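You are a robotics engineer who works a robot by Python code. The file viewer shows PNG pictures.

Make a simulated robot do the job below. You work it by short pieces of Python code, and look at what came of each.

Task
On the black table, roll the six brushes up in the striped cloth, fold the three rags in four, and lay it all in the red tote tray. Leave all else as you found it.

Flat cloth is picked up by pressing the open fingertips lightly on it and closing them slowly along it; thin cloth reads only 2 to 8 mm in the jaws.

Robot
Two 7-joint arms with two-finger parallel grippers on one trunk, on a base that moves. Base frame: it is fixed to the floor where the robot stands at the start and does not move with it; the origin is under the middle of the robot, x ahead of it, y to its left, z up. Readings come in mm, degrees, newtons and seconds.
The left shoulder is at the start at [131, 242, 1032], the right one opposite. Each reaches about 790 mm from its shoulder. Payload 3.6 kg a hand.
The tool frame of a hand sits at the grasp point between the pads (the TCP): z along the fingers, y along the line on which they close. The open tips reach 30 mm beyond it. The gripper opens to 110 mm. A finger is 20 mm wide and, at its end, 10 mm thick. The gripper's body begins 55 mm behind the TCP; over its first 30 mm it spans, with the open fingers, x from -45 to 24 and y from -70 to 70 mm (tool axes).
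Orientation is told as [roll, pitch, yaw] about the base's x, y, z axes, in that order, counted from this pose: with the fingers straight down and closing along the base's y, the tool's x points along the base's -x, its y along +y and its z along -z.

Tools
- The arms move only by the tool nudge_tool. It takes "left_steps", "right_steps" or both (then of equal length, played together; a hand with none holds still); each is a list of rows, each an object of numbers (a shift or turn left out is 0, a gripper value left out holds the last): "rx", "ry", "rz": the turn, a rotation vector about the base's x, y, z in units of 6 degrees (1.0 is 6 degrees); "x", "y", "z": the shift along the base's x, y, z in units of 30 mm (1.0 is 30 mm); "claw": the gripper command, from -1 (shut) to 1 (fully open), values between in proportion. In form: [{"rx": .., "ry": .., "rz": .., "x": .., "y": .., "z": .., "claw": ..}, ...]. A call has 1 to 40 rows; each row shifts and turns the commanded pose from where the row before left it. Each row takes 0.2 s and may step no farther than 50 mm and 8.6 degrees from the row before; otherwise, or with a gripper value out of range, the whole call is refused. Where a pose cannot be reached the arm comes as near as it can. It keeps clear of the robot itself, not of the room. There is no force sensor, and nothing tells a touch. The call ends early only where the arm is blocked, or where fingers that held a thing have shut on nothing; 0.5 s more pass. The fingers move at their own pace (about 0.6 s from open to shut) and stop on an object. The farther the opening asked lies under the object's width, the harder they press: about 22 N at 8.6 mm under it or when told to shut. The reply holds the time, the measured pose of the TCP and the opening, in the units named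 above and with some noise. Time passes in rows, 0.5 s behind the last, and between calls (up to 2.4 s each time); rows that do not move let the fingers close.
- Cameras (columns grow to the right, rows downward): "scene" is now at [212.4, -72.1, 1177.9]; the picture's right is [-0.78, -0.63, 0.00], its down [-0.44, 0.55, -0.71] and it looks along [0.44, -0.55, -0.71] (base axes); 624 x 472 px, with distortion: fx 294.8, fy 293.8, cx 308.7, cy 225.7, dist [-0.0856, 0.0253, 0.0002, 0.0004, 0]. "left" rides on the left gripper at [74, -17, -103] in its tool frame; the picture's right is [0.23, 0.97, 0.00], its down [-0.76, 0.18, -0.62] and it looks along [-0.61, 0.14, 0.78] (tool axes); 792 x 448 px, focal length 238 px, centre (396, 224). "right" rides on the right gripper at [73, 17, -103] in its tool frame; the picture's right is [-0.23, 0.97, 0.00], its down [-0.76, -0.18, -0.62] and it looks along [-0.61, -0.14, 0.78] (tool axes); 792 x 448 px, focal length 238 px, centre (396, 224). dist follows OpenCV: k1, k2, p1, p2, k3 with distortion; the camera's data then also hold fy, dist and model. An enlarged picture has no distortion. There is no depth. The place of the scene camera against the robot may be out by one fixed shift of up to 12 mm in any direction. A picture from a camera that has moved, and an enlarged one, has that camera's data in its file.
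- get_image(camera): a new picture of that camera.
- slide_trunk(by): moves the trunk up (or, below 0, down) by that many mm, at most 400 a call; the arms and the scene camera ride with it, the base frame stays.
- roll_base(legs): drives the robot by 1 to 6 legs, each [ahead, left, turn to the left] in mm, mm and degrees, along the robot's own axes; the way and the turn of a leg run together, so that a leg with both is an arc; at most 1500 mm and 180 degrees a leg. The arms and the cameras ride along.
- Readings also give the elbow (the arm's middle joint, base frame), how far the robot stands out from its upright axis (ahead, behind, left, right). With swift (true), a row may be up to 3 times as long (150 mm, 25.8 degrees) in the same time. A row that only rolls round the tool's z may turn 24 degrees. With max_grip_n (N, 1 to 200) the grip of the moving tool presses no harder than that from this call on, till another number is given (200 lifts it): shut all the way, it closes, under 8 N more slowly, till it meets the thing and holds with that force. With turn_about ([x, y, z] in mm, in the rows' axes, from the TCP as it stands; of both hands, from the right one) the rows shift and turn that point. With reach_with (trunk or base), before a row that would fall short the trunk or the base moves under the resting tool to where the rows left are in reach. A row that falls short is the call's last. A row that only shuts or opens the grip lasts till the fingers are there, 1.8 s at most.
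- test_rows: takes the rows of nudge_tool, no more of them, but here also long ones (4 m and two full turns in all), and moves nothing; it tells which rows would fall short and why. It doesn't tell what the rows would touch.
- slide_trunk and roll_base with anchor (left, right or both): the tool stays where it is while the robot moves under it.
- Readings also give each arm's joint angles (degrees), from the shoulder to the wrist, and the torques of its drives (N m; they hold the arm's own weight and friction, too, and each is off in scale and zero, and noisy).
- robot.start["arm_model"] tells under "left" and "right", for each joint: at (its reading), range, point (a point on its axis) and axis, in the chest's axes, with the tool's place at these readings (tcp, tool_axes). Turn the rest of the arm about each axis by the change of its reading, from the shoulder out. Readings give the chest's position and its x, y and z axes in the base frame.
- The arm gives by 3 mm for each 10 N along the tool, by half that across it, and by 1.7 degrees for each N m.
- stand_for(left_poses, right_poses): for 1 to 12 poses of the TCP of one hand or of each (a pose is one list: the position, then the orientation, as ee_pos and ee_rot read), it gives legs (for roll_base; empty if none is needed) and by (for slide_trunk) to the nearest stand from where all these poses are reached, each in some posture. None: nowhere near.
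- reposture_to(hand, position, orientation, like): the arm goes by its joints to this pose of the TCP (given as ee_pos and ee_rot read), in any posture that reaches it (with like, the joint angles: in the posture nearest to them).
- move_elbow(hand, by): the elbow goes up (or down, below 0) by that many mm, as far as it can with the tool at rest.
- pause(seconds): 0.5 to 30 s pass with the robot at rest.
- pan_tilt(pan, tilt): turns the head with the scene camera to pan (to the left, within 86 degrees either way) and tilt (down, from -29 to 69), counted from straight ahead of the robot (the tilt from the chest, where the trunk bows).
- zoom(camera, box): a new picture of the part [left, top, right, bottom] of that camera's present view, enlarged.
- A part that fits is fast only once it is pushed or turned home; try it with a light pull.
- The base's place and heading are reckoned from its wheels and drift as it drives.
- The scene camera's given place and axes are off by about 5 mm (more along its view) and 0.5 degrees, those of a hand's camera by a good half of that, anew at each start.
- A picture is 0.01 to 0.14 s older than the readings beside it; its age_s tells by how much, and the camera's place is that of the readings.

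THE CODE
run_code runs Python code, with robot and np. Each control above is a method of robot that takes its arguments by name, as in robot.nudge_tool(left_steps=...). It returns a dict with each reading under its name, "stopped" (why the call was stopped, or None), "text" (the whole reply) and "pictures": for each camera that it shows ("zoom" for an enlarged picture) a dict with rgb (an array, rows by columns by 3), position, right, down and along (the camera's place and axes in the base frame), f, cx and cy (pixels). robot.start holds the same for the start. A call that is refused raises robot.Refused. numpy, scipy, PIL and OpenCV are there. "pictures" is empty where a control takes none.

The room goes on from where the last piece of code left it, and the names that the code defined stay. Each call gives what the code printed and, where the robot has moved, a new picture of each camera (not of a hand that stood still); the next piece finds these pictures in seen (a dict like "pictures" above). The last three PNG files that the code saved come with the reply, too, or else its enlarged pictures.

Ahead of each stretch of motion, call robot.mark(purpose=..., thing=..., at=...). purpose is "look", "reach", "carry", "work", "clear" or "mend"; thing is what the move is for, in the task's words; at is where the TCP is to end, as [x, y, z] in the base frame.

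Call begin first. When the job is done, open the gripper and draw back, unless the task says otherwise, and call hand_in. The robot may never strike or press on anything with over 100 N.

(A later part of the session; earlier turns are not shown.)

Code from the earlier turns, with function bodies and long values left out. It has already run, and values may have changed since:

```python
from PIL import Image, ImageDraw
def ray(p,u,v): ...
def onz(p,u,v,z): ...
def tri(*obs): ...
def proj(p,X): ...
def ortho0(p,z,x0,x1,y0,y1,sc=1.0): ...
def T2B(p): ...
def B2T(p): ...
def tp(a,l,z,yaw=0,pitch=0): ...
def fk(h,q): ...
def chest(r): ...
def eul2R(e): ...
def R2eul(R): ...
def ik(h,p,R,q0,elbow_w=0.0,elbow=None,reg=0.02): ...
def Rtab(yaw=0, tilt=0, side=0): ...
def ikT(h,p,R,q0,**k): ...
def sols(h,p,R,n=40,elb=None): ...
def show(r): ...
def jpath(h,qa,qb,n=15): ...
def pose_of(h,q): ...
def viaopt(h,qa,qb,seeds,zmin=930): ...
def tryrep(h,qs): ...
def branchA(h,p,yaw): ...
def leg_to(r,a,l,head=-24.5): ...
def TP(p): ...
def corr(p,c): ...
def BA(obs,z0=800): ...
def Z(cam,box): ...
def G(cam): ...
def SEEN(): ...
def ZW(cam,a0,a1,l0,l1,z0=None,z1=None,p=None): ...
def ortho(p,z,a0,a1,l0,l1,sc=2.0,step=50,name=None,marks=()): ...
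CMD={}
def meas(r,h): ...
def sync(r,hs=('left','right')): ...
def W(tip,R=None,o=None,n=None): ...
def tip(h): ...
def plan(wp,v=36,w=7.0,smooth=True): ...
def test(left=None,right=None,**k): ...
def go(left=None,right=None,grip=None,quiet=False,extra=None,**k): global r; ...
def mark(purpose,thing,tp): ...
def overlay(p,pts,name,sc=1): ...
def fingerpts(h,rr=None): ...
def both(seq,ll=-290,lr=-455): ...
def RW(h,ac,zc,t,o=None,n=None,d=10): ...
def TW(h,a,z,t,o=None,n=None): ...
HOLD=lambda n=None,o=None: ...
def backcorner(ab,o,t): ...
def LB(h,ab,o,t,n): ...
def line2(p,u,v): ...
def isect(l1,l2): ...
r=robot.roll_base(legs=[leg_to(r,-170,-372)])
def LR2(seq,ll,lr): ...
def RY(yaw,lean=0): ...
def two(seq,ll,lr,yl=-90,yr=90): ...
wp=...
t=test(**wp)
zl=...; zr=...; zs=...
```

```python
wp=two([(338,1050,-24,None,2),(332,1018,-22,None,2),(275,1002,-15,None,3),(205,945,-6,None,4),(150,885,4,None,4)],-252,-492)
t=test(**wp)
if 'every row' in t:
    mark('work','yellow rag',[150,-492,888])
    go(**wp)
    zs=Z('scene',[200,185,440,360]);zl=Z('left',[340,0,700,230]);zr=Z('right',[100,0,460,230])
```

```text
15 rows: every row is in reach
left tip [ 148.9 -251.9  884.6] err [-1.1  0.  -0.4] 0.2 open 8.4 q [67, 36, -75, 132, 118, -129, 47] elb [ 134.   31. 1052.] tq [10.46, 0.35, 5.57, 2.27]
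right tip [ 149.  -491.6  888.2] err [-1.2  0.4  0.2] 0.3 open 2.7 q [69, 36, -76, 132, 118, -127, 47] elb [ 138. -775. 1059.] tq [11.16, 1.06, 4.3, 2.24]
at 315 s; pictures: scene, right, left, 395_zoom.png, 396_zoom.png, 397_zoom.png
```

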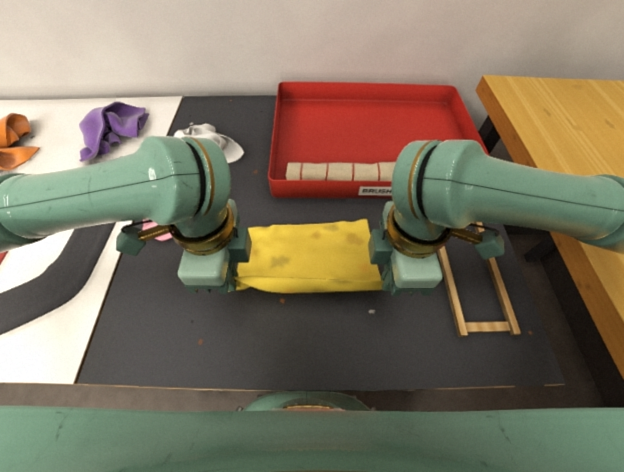

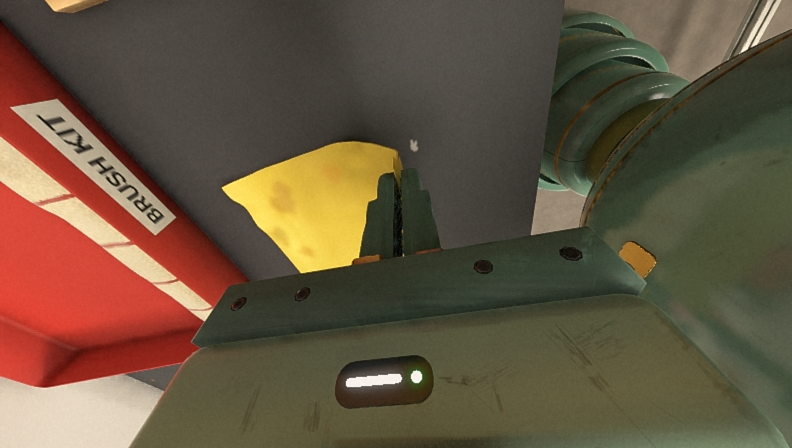

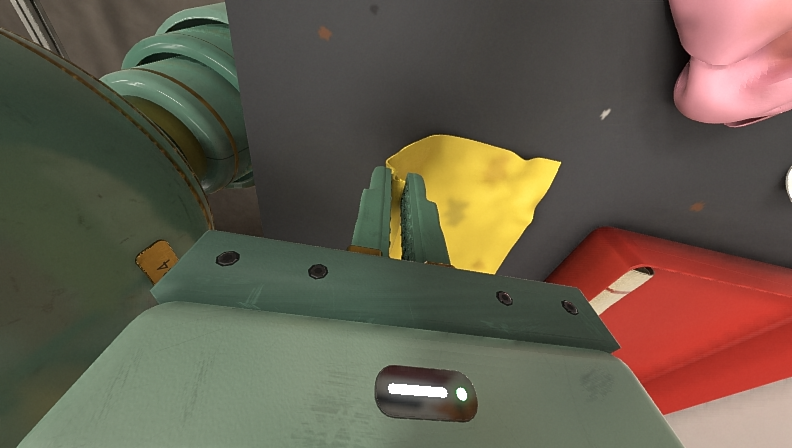

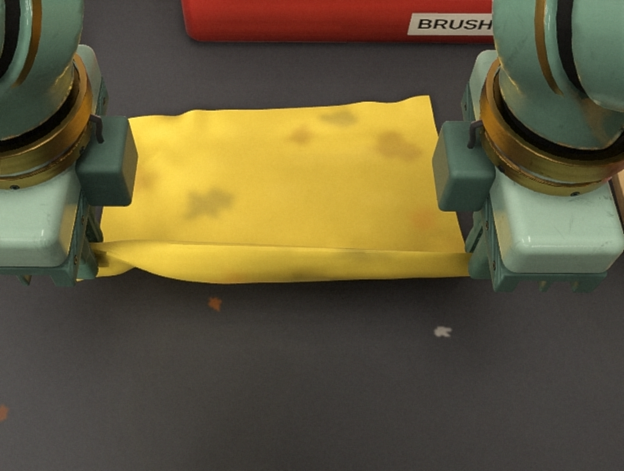

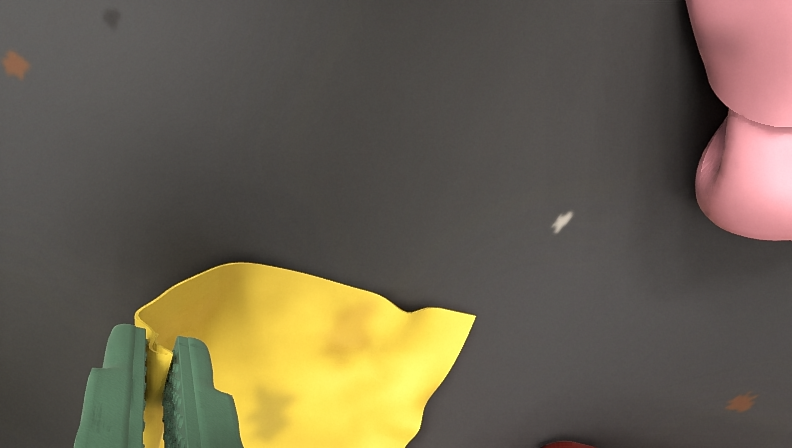

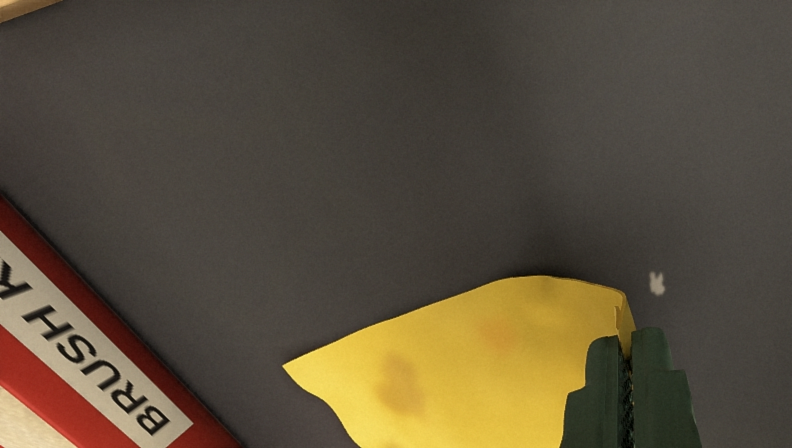

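```python
cl=onz(zl,476,316,799);cr=onz(zr,282,366,802);print(cl,cr,np.linalg.norm(cl-cr))
print(onz(zl,320,279,799),onz(zr,470,290,802),onz(zs,430,96,799))
ortho(zs,799,130,350,-540,-200,2.8,name='a.png')
```

```text
[ 297.2 -233.5  799. ] [ 326.2 -489.2  802. ] 257.3951062227803
[ 219.2 -235.5  799. ] [ 218.4 -501.6  802. ] [ 323.7 -491.8  799. ]
at 315 s; pictures: a.png
```

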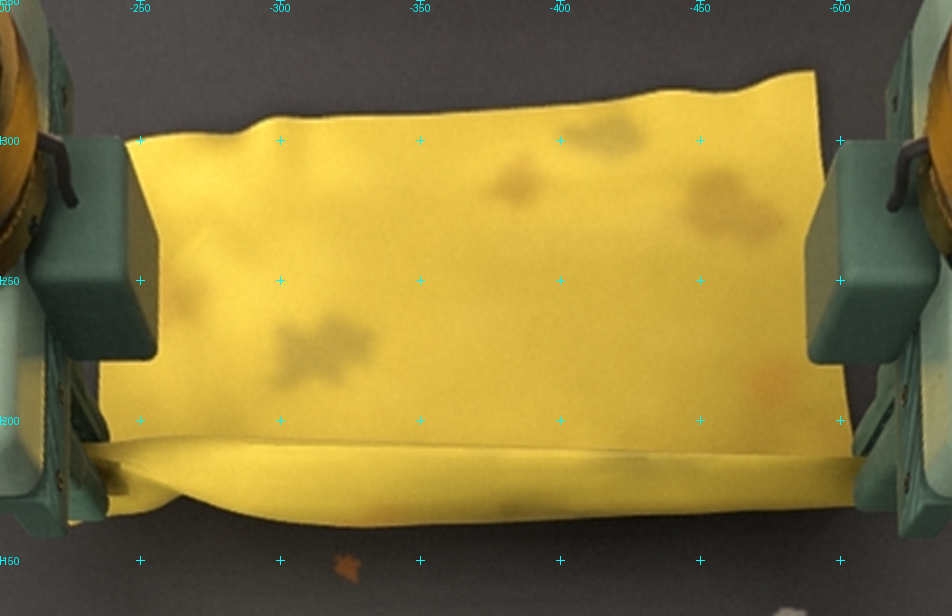

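```python
wp=dict(left=[W([190,-251,880],Rtab(-88,2),n=2),W([232,-250,845],Rtab(-85,0),n=3),W([252,-249,803],Rtab(-84,0),n=4)],
        right=[W([205,-488,888],Rtab(92,2),n=2),W([265,-483,850],Rtab(95,0),n=3),W([292,-480,805.5],Rtab(96,0),n=4)])
t=test(**wp)
mark('work','yellow rag',[292,-480,805])
go(**wp)
CMD['left'][2]=8;CMD['right'][2]=3
mark('clear','yellow rag',[306,-478,845])
go(left=[W([268,-247,801.5],o=40,n=5),W([270,-246,840],n=3)],right=[W([307,-478,804.5],o=34,n=5),W([308,-480,843],n=3)],smooth=False)
zs=Z('scene',[210,190,430,330]);zl=Z('left',[240,40,560,260]);zr=Z('right',[240,40,560,260])
```

```text
9 rows: every row is in reach
left tip [ 251.1 -248.6  802.5] err [-0.8  0.3 -0.5] 0.3 open 8.4 q [54, 30, -66, 107, 96, -123, 24] elb [112.   3. 997.] tq [11.06, 0.51, 5.62, 3.91]
right tip [ 290.5 -479.6  805.4] err [-1.5  0.6 -0.1] 0.3 open 2.7 q [57, 24, -64, 97, 96, -123, 8] elb [ 131. -719.  999.] tq [12.69, 0.49, 4.4, 3.97]
left tip [ 268.6 -245.   839.2] err [-1.3  0.9 -0.8] 0.3 open 40.3 q [60, 31, -66, 107, 104, -126, 27] elb [ 130.    5. 1022.] tq [12.65, -0.07, 6.12, 2.96]
right tip [ 306.9 -478.8  843. ] err [-1.1  1.2  0. ] 0.1 open 33.8 q [62, 24, -63, 96, 103, -127, 10] elb [ 146. -717. 1020.] tq [14.33, 0.39, 4.62, 3.68]
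at 320 s; pictures: scene, right, left, 402_zoom.png, 403_zoom.png, 404_zoom.png
```

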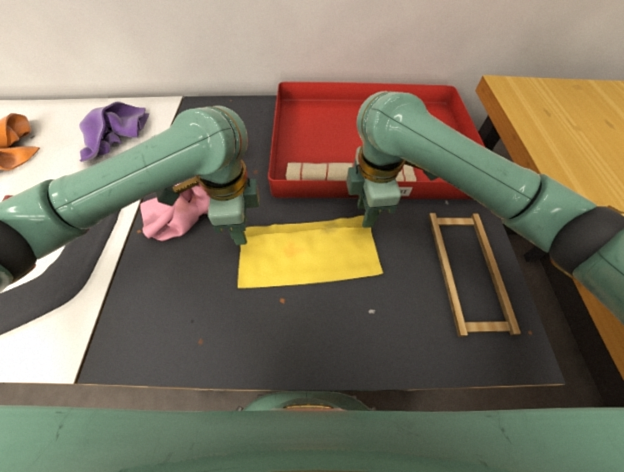

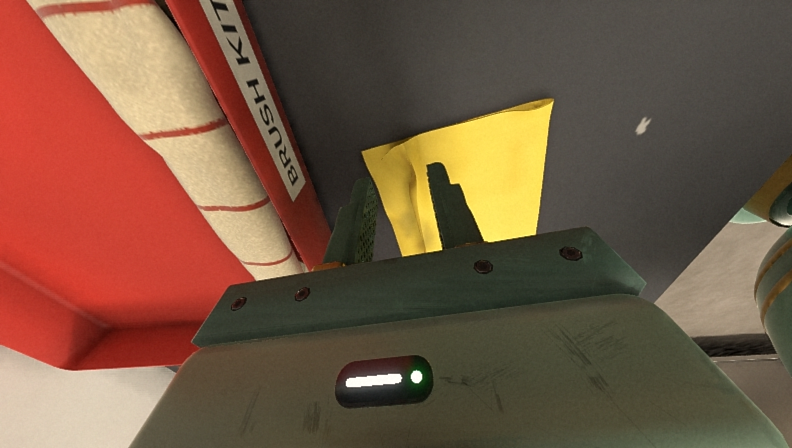

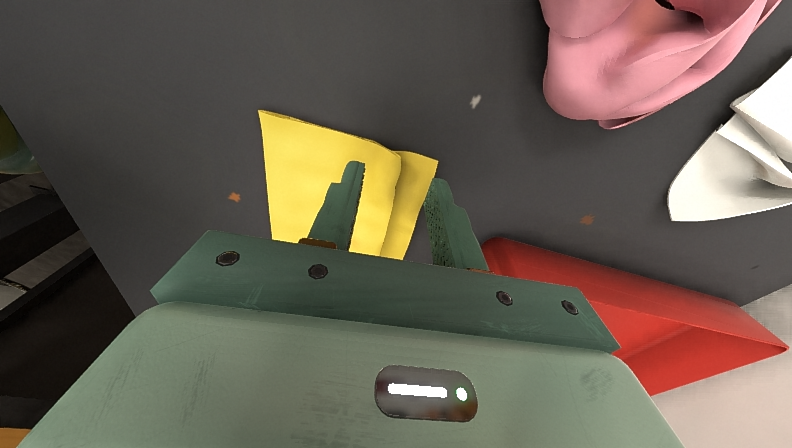

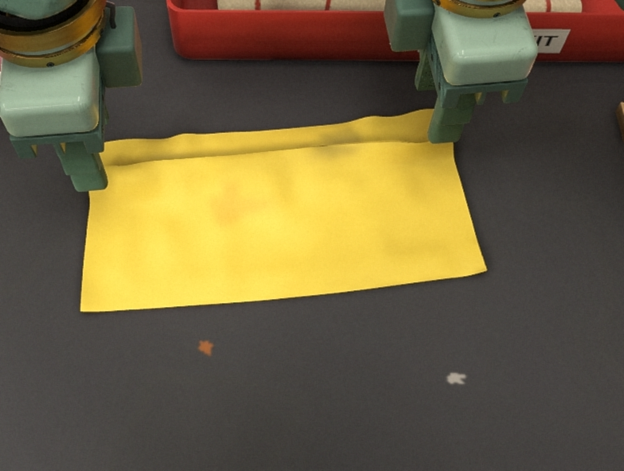

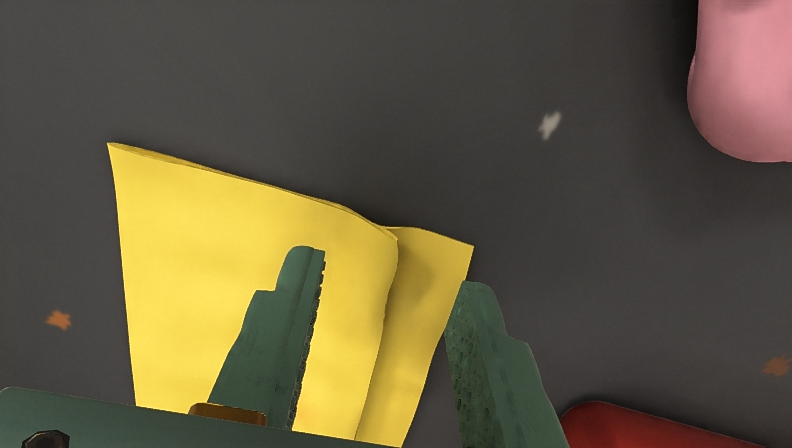

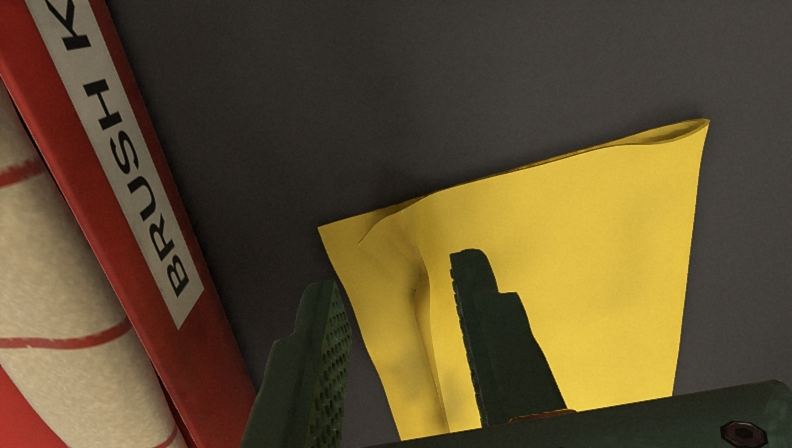

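```python
z1=Z('left',[365,125,445,175]);z2=Z('right',[355,125,435,185])
ortho(zs,801,140,350,-540,-200,2.8,name='a.png');Image.fromarray(z1['rgb']).save('b.png');Image.fromarray(z2['rgb']).save('c.png')
print(onz(zl,108,143,802),onz(zl,397,238,808),onz(zl,474,246,799),onz(zr,709,119,805),onz(zr,358,246,805),onz(zr,318,227,802))
```

```text
[ 172.  -240.3  802. ] [ 270.4 -237.3  808. ] [ 300.2 -234.2  799. ] [ 202.3 -508.4  805. ] [ 320.8 -480.5  805. ] [ 334.6 -488.5  802. ]
at 320 s; pictures: a.png, b.png, c.png
```

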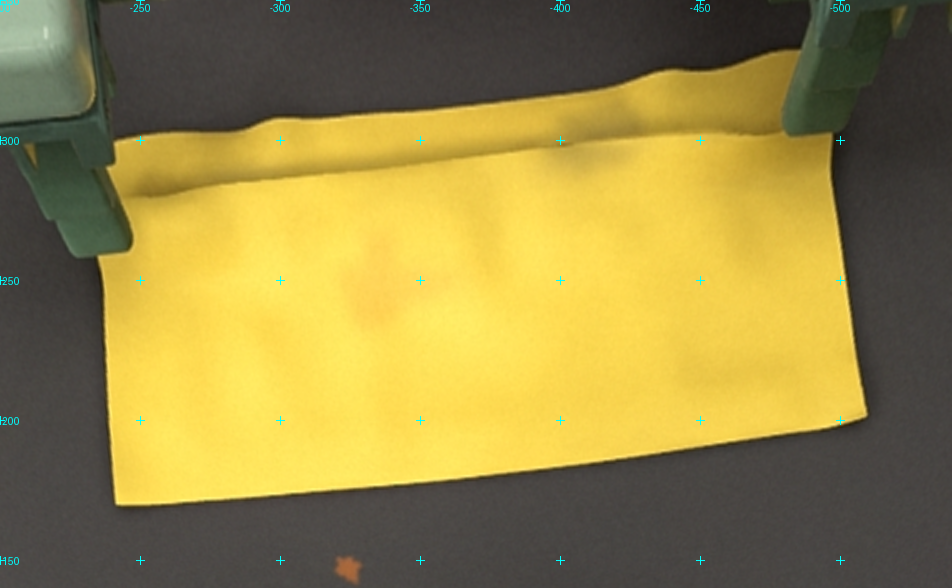

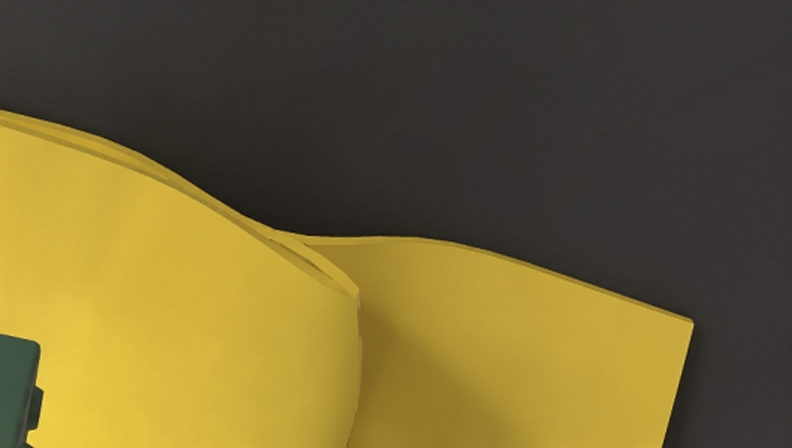

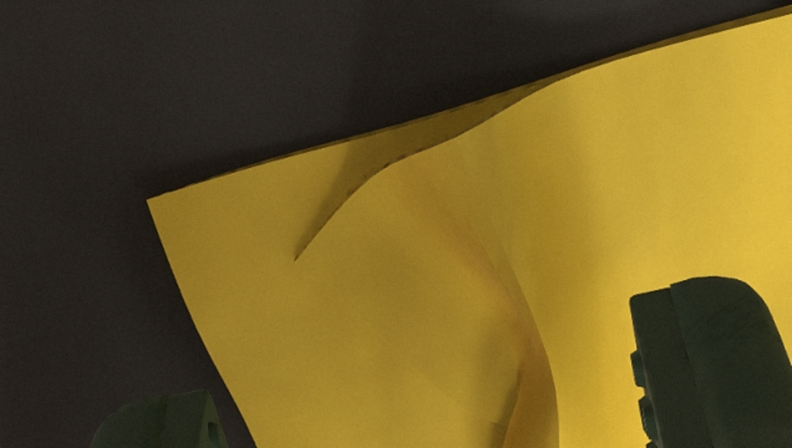

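```python
mark('mend','yellow rag',[298,-432,807])
go(left=[W([267,-264,825],Rtab(-84),28,2),W([267,-264,803],n=3),W([279,-263,803],o=4,n=6),HOLD(2,0)],
   right=[W([289,-432,828],Rtab(96),28,2),W([289,-432,806.5],n=3),W([301,-431,806.5],o=4,n=6),HOLD(2,0)],smooth=False)
go(left=[W([283,-263,826],n=3)],right=[W([305,-431,829],n=3)])
zs=Z('scene',[210,190,430,330]);zl=Z('left',[300,80,500,230]);zr=Z('right',[300,60,500,230])
```

```text
left tip [ 278.  -262.9  803.5] err [-0.9 -0.   0.5] 0.4 open 9.5 q [56, 26, -65, 100, 96, -122, 21] elb [126. -19. 999.] tq [11.89, -0.12, 5.43, 3.43]
right tip [ 299.8 -429.9  806.2] err [-1.3  1.2 -0.3] 0.1 open 2.3 q [58, 16, -65, 90, 94, -123, 9] elb [ 145. -673.  998.] tq [13.31, -0.94, 4.37, 3.89]
left tip [ 282.1 -263.3  825.5] err [-1.  -0.4 -0.5] 0.3 open 7.6 q [60, 26, -66, 101, 100, -124, 24] elb [ 135.  -17. 1012.] tq [12.27, 0.05, 5.87, 3.49]
right tip [ 304.2 -430.6  828.7] err [-0.9  0.5 -0.3] 0.1 open 2.3 q [61, 16, -65, 91, 98, -126, 12] elb [ 154. -676. 1011.] tq [14.42, -1.01, 4.5, 3.32]
at 324 s; pictures: scene, right, left, 410_zoom.png, 411_zoom.png, 412_zoom.png
```

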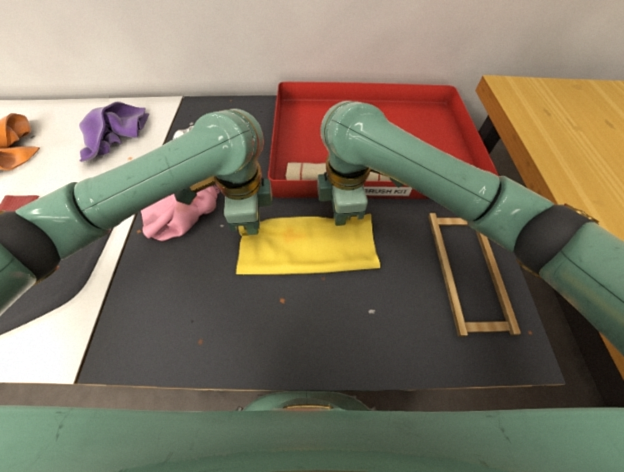

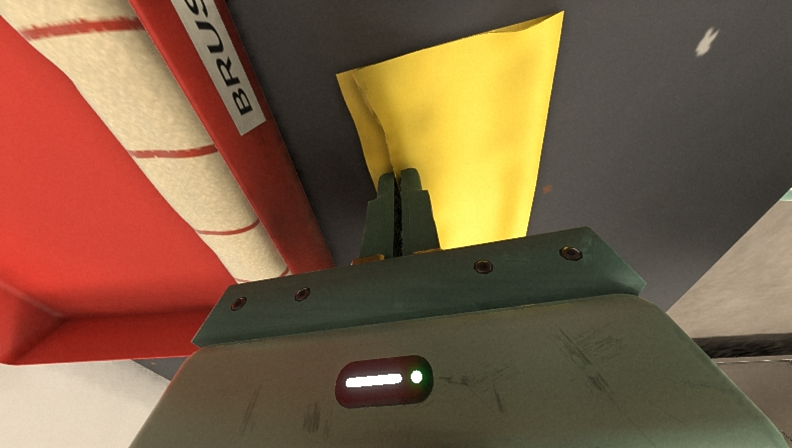

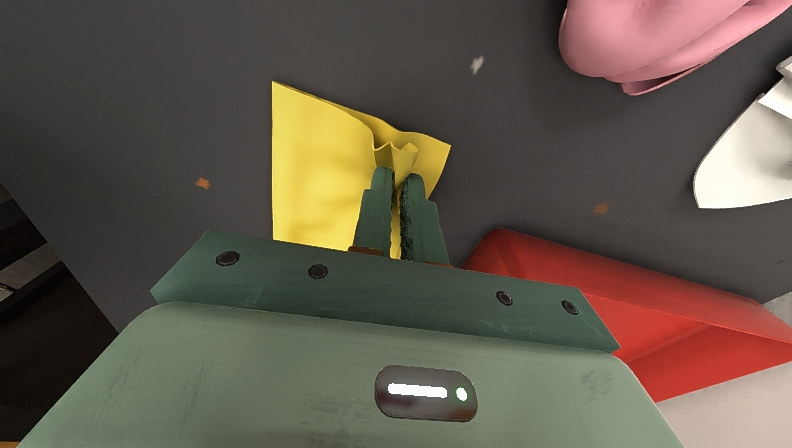

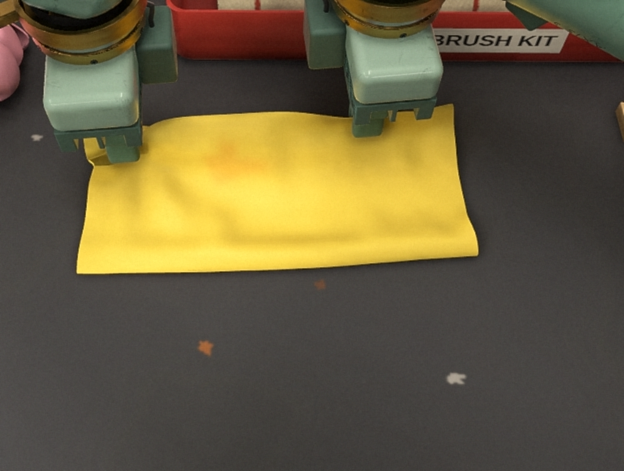

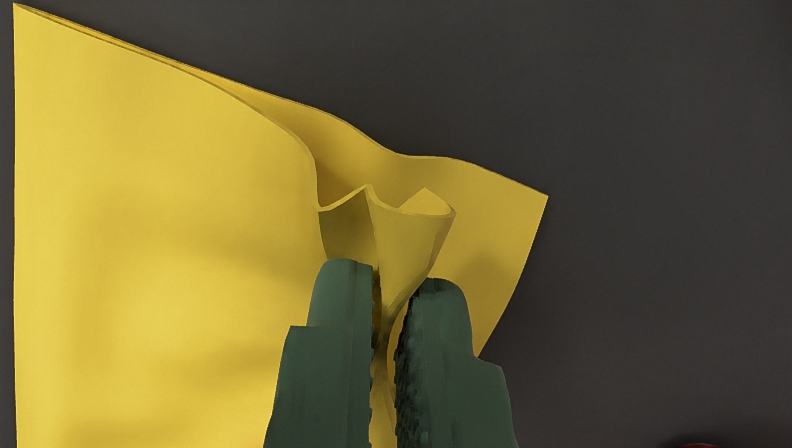

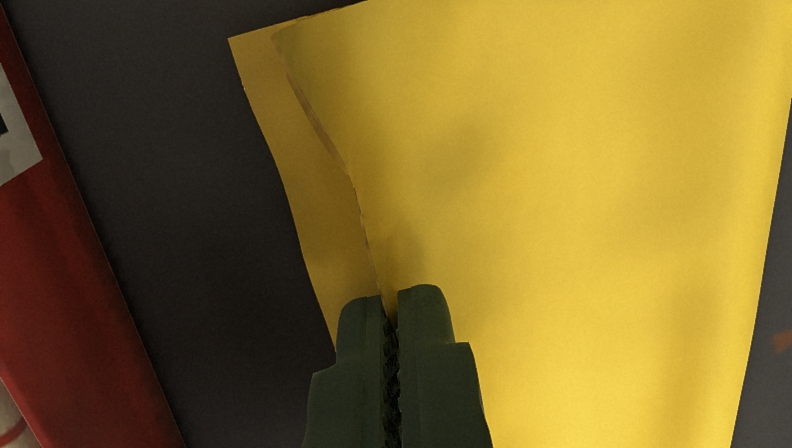

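```python
print({h:(np.round(CMD[h][0],1),CMD[h][2]) for h in CMD})
pz=Z('scene',[205,195,425,375])
pl=G('left'); pr=G('right')
from PIL import Image
Image.fromarray(pz['rgb']).save('a.png'); Image.fromarray(pl['rgb']).save('b.png'); Image.fromarray(pr['rgb']).save('c.png')
```

```text
{'left': (array([ 283., -263.,  856.]), np.float64(0.0)), 'right': (array([ 305., -431.,  859.]), np.float64(0.0))}
at 324 s; pictures: a.png, b.png, c.png
```

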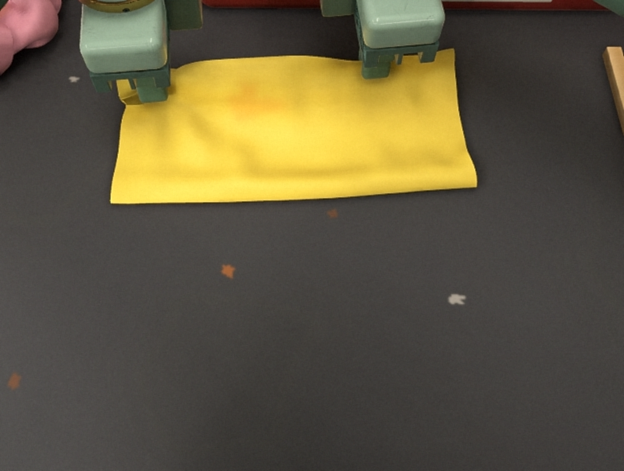

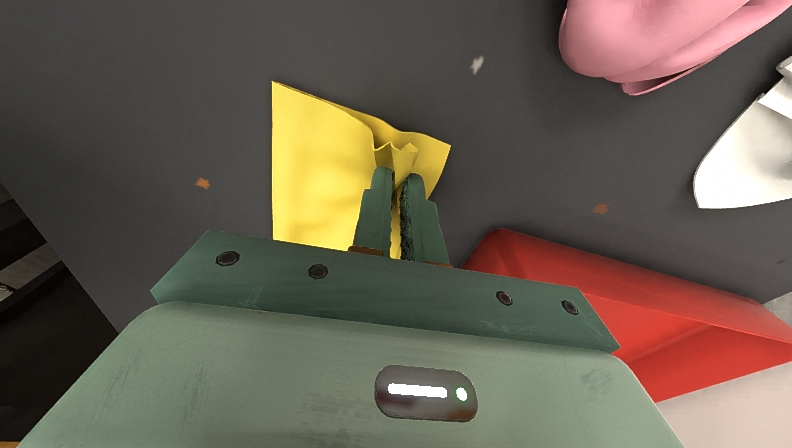

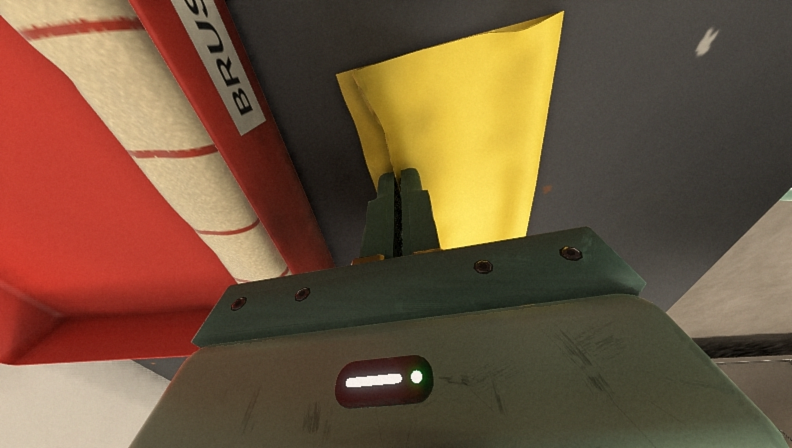

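```python
zl=Z('left',[330,100,480,230]); zr=Z('right',[310,40,470,230])
Image.fromarray(zl['rgb']).save('a.png'); Image.fromarray(zr['rgb']).save('b.png')
ortho(pz,800,120,400,-560,-180,sc=2.5,name='c.png')
```

```text
at 324 s; pictures: a.png, b.png, c.png
```

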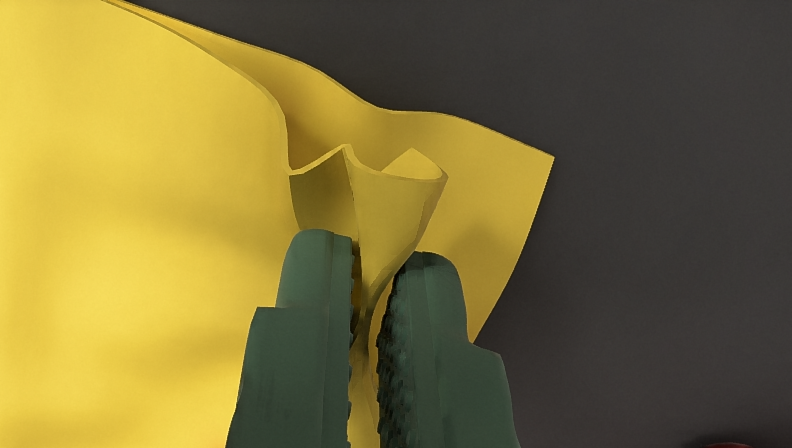

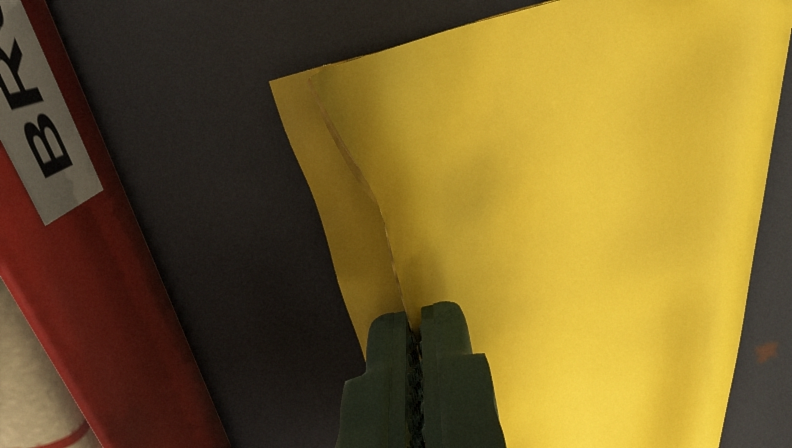

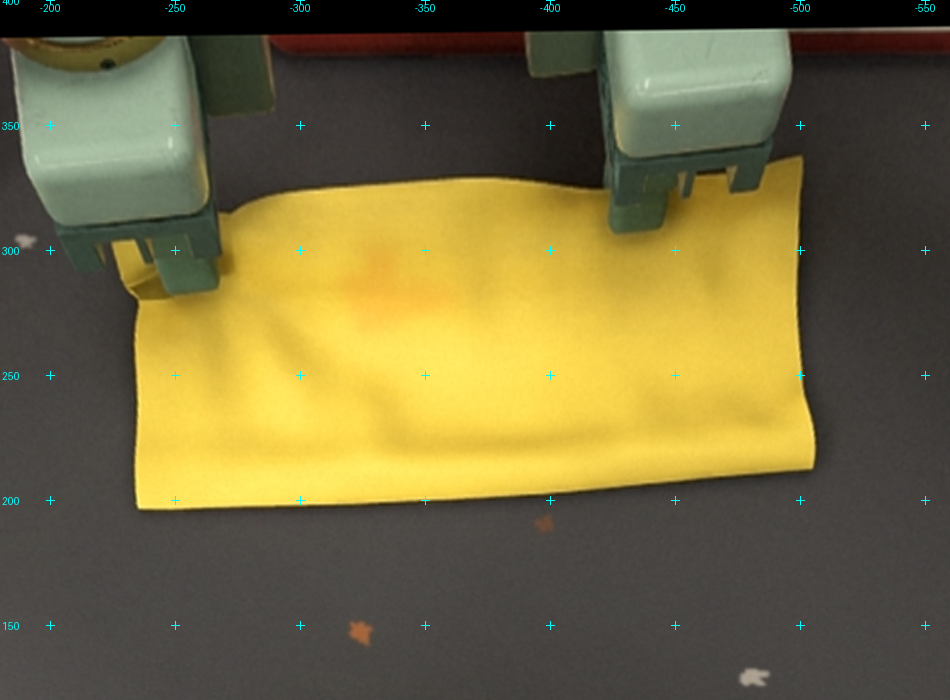

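```python
zs=Z('scene',[230,205,290,250])
Image.fromarray(zs['rgb']).save('a.png')
print(zs['rgb'].shape)
for nm,(u,v) in dict(valley=(290,170),ridge=(345,146),bend=(445,177),corner=(413,150),low=(553,157)).items():
    print(nm,[np.round(onz(zl,u,v,z)) for z in (800,810,820,830)])
    print('   ',[np.round(proj(zs,onz(zl,u,v,z))) for z in (800,810,820,830)])
```

```text
(471, 624, 3)
valley [array([ 265., -254.,  800.]), array([ 264., -250.,  810.]), array([ 264., -246.,  820.]), array([ 263., -242.,  830.])]
    [array([213., 392.]), array([183., 368.]), array([153., 343.]), array([121., 318.])]
ridge [array([ 273., -246.,  800.]), array([ 272., -243.,  810.]), array([ 271., -239.,  820.]), array([ 270., -236.,  830.])]
    [array([177., 352.]), array([149., 330.]), array([121., 308.]), array([ 91., 285.])]
bend [array([ 294., -245.,  800.]), array([ 292., -242.,  810.]), array([ 289., -239.,  820.]), array([ 287., -235.,  830.])]
    [array([187., 261.]), array([159., 244.]), array([130., 226.]), array([101., 208.])]
corner [array([ 286., -242.,  800.]), array([ 284., -239.,  810.]), array([ 282., -236.,  820.]), array([ 281., -233.,  830.])]
    [array([167., 295.]), array([140., 277.]), array([112., 257.]), array([ 83., 237.])]
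low [array([ 312., -235.,  800.]), array([ 309., -232.,  810.]), array([ 305., -229.,  820.]), array([ 302., -227.,  830.])]
    [array([145., 182.]), array([120., 169.]), array([ 94., 156.]), array([ 66., 142.])]
at 324 s; pictures: a.png
```

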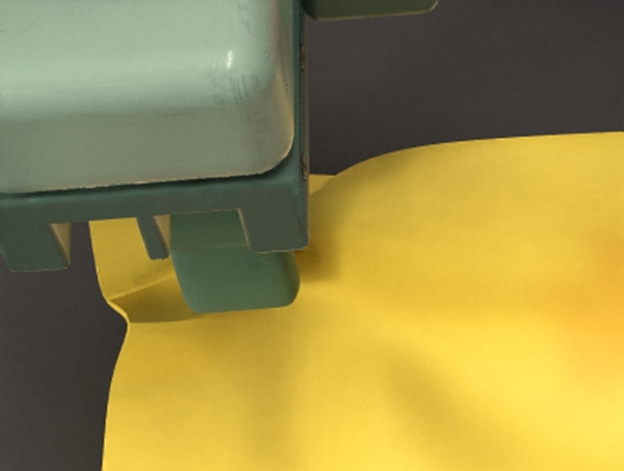

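```python
mark('work','yellow rag',[262,-263,803])
go(left=[W([285,-263,817],None,None,2),W([272,-264,809],None,None,2),W([261,-265,803],None,None,2)],
   right=[W([311,-431,820],None,None,2),W([308,-431,812],None,None,2),W([304,-431,806],None,None,2)])
zl=Z('left',[310,80,490,230]); zr=Z('right',[310,40,470,230])
Image.fromarray(zl['rgb']).save('a.png'); Image.fromarray(zr['rgb']).save('b.png')
pz=Z('scene',[205,195,425,375]);ortho(pz,800,120,400,-560,-180,sc=2.5,name='c.png')
```

```text
left tip [ 260.8 -265.2  805.1] err [-0.4 -0.3  2.1] 0.5 open 8.0 q [56, 27, -67, 104, 96, -122, 25] elb [123. -11. 999.] tq [9.96, 0.83, 4.03, 2.86]
right tip [ 303.2 -430.5  806. ] err [-0.9  0.5  0. ] 0.1 open 2.3 q [59, 16, -65, 89, 94, -123, 8] elb [ 146. -673. 1000.] tq [13.98, -0.13, 4.44, 3.59]
at 326 s; pictures: scene, right, left, a.png, b.png, c.png
```

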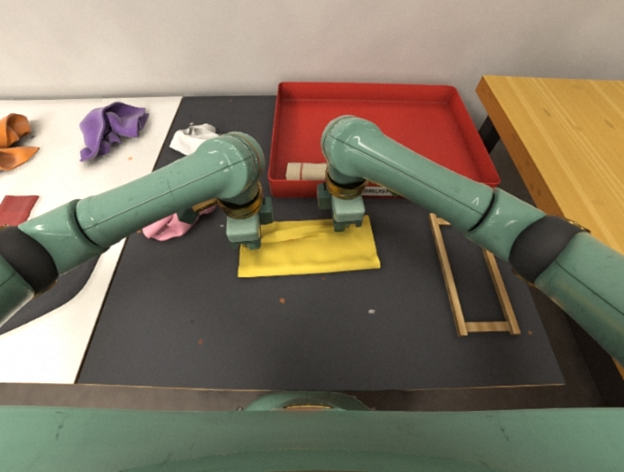

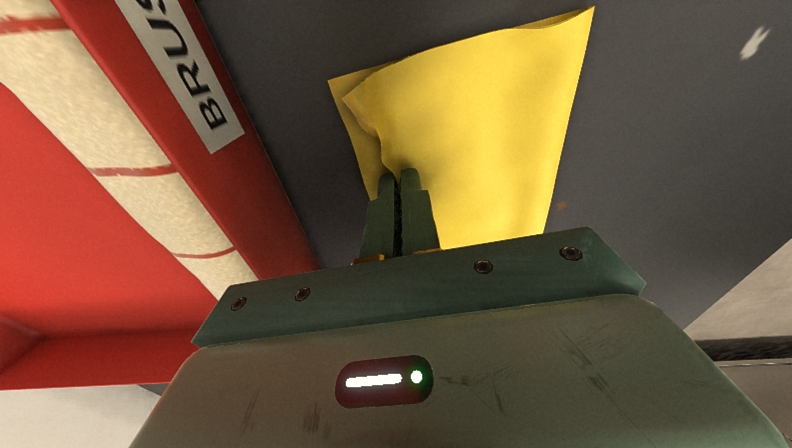

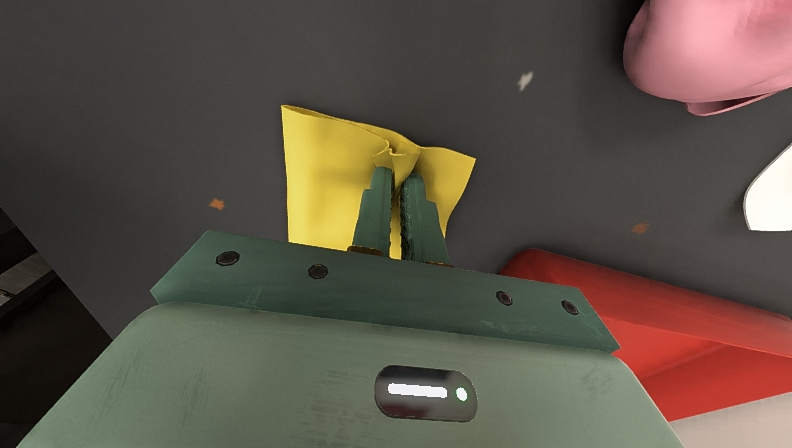

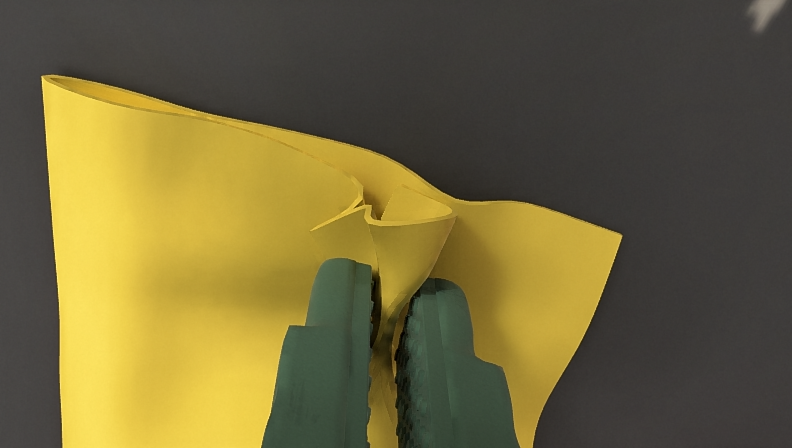

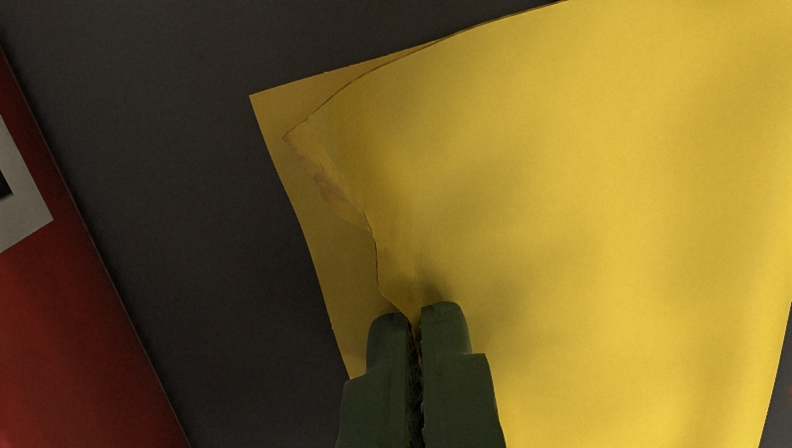

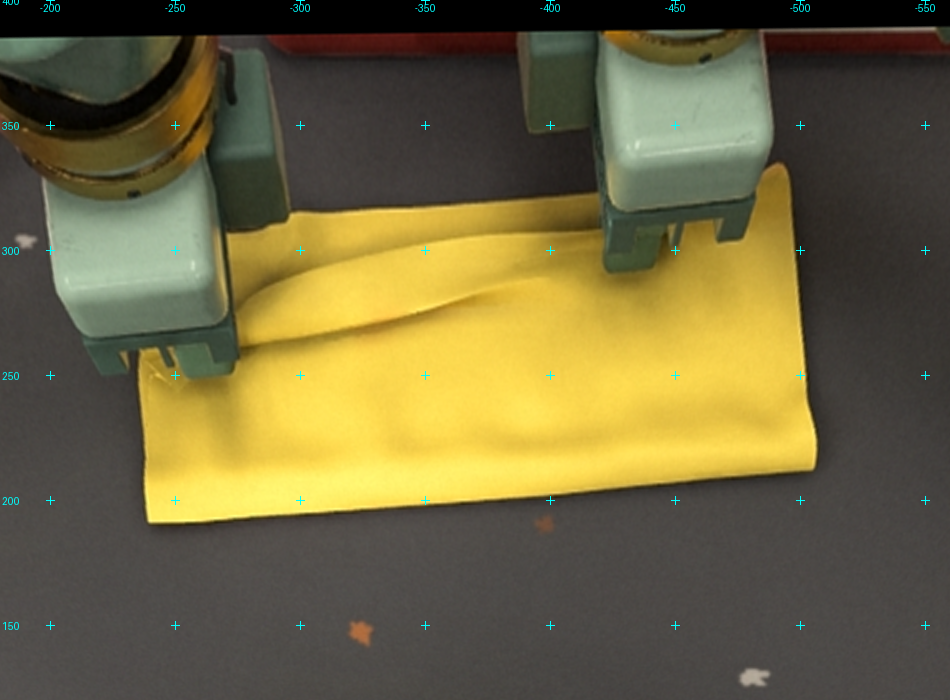

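```python
mark('clear','yellow rag',[285,-262,840])
CMD['left'][2]=8; CMD['right'][2]=2.5
go(left=[W([279,-263,803.5],None,44,6),W([281,-263,850],None,None,2)],
   right=[W([316,-430,805],None,27,6),W([316,-430,850],None,None,2)],smooth=False)
zl=Z('left',[290,40,500,230]); zr=Z('right',[310,20,490,230])
Image.fromarray(zl['rgb']).save('a.png'); Image.fromarray(zr['rgb']).save('b.png')
pz=Z('scene',[205,195,425,375]);ortho(pz,800,120,400,-560,-180,sc=2.5,name='c.png')
```

```text
left tip [ 280.5 -262.4  849.8] err [-0.4  0.5 -0.2] 0.2 open 44.1 q [63, 27, -66, 103, 106, -127, 28] elb [ 143.  -12. 1026.] tq [12.33, -0.64, 6.46, 2.95]
right tip [ 315.7 -430.   849.5] err [-0.3  0.  -0.5] 0.1 open 27.4 q [64, 16, -64, 90, 102, -129, 13] elb [ 163. -672. 1023.] tq [14.63, -0.85, 4.49, 3.15]
at 328 s; pictures: scene, right, left, a.png, b.png, c.png
```

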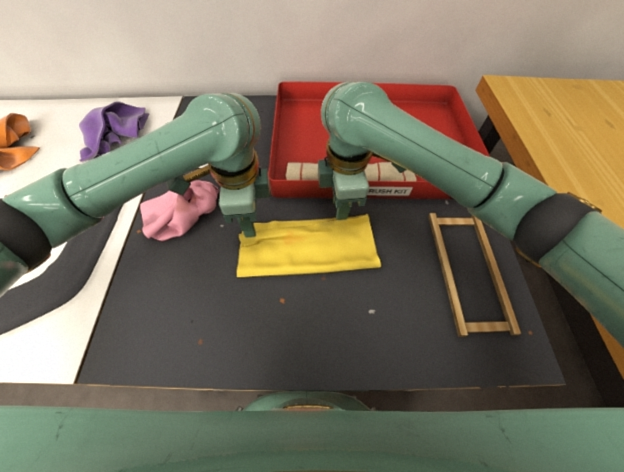

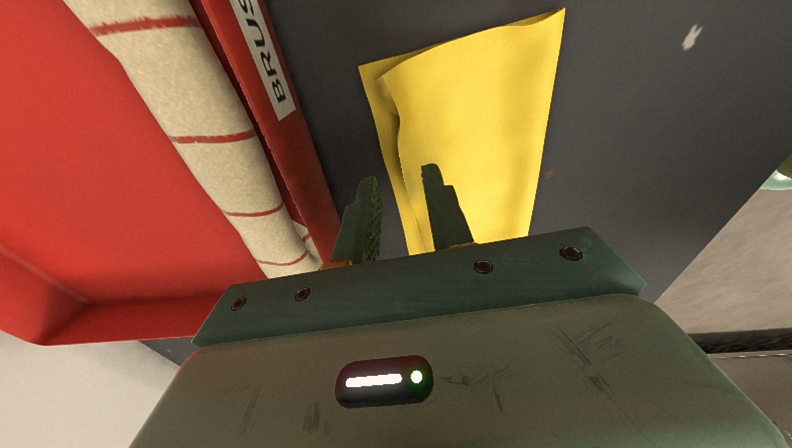

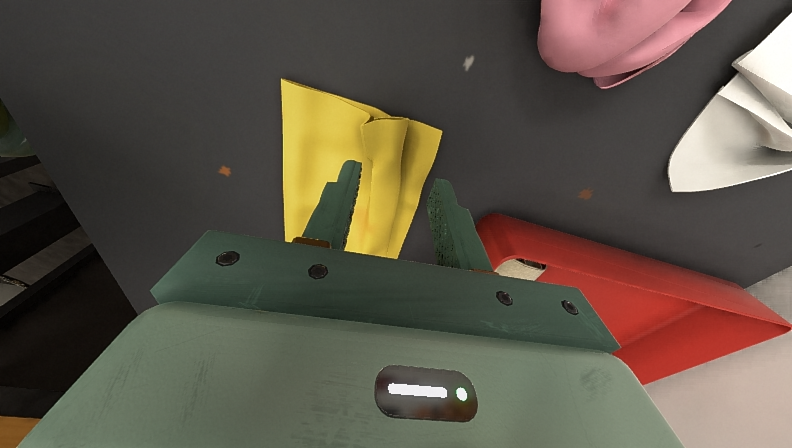

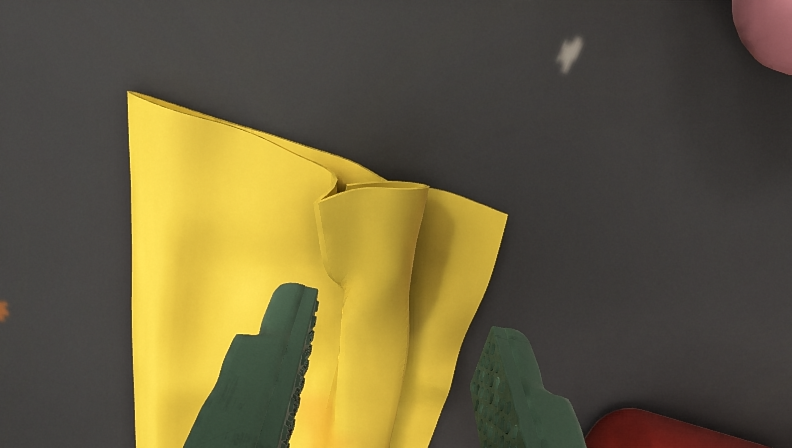

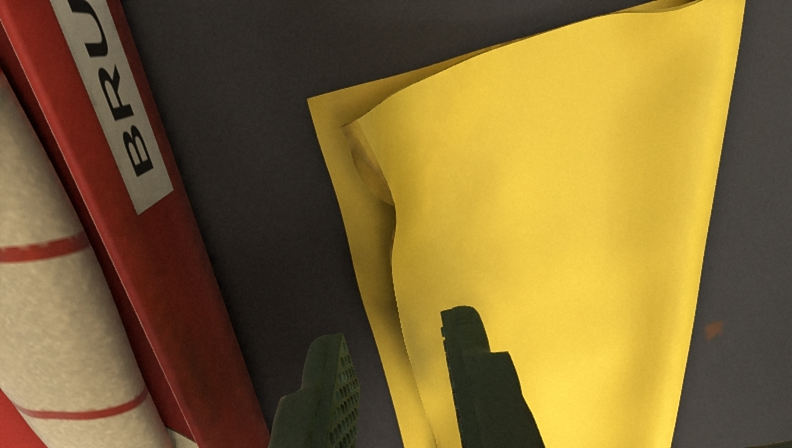

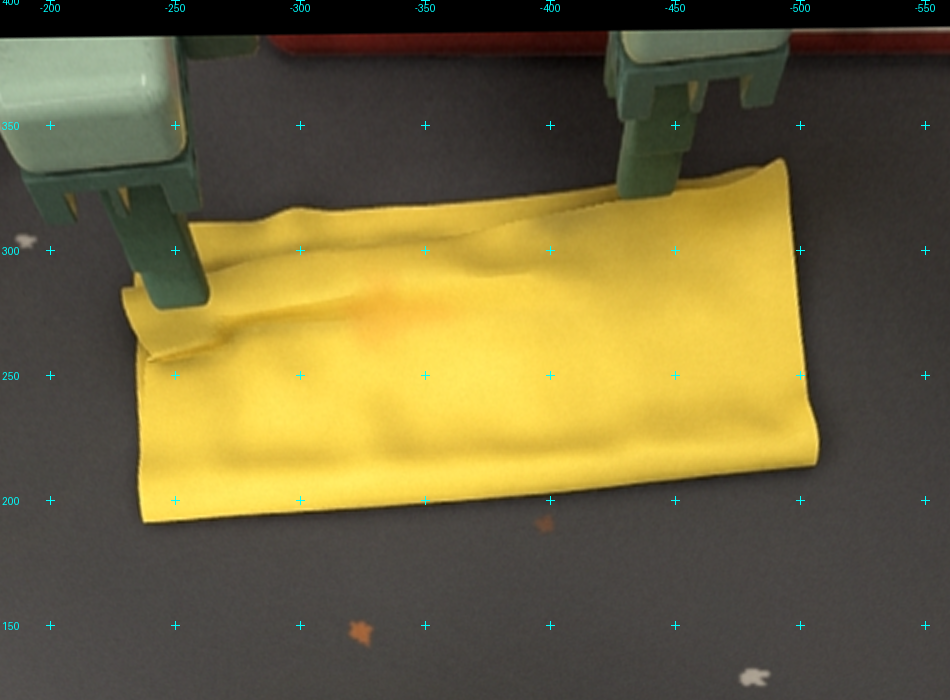

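```python
zs=Z('scene',[225,215,285,260])
Image.fromarray(zs['rgb']).save('a.png')
zl=Z('left',[345,95,455,185]);Image.fromarray(zl['rgb']).save('b.png')
print(zl['rgb'].shape)
```

```text
(448, 792, 3)
at 328 s; pictures: a.png, b.png
```

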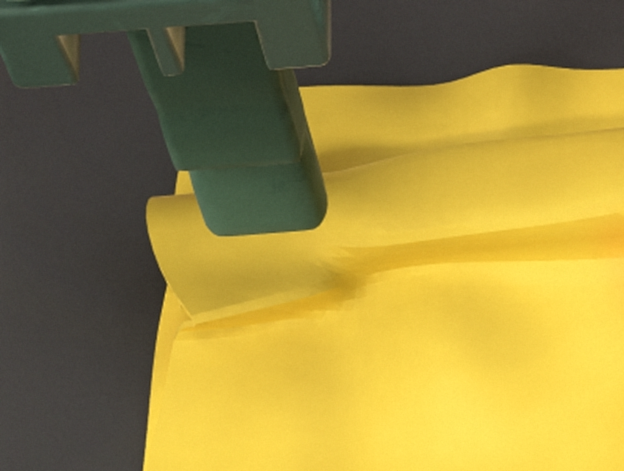

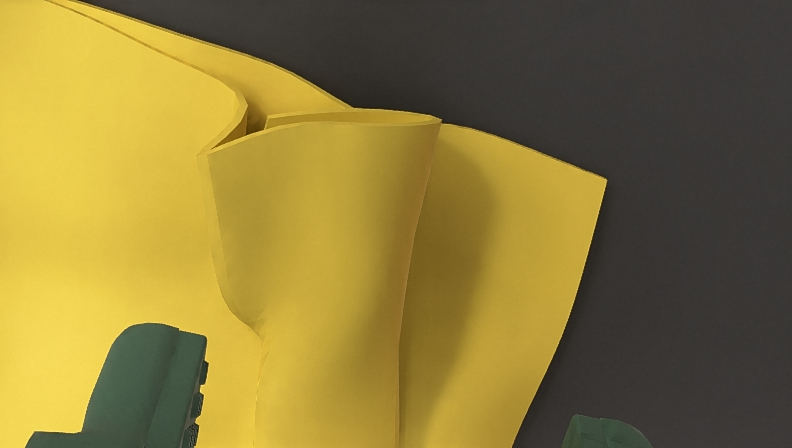

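```python
print('ridge',tri((zs,195,322),(zl,205,154)))
print('bend',tri((zs,148,200),(zl,440,121)))
print('ridge in',tri((zs,345,275),(zl,258,333)))
for z in (800,805,810): print(z,onz(zl,268,116,z),onz(zl,607,180,z),onz(zl,245,105,z))
```

```text
ridge (array([ 250.6, -244.8,  811.8]), [0.1, 0.1])
bend (array([ 280.2, -231.2,  806.7]), [0.5, 0.5])
ridge in (array([ 264.6, -270.6,  805.5]), [0.3, 0.3])
800 [ 257.6 -240.5  800. ] [ 308.2 -232.9  800. ] [ 254.1 -240.2  800. ]
805 [ 257.6 -239.2  805. ] [ 306.8 -231.7  805. ] [ 254.2 -238.8  805. ]
810 [ 257.6 -237.8  810. ] [ 305.4 -230.6  810. ] [ 254.2 -237.5  810. ]
at 328 s; pictures: none, as the robot has not moved
```

```python
mark('mend','yellow rag',[256,-253,805])
Rl=Rtab(-70)
go(left=[W([256,-253,822],Rl,22,3),W([254,-252,804.5],None,None,2)])
go(left=[W([262,-249.5,804.5],None,0,6),HOLD(2,0)],smooth=False)
print(r['left_opening'])
go(left=[W([252,-250,830],Rtab(-76,-12),None,2),W([243,-250,850],Rtab(-82,-28),None,3)])
zl=Z('left',[290,40,500,230])
Image.fromarray(zl['rgb']).save('a.png')
zs=Z('scene',[205,195,345,300]);Image.fromarray(zs['rgb']).save('b.png')
```

```text
left tip [ 252.6 -252.1  804.2] err [-1.3 -0.2 -0.3] 0.2 open 22.0 q [55, 30, -67, 107, 96, -122, 38] elb [ 116.    1. 1001.] tq [11.31, 0.3, 5.85, 3.78]
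left tip [ 261.3 -249.9  804.6] err [-0.6 -0.5  0.1] 0.3 open 2.3 q [56, 30, -67, 105, 97, -121, 37] elb [ 119.    0. 1002.] tq [11.55, -0.13, 5.89, 3.88]
2.3
left tip [ 242.5 -249.8  850.4] err [-0.5  0.   0.4] 0.4 open 2.3 q [51, 36, -73, 131, 68, -124, 40] elb [ 90.  30. 995.] tq [9.7, 0.25, 5.08, 3.7]
at 332 s; pictures: scene, left, a.png, b.png
```

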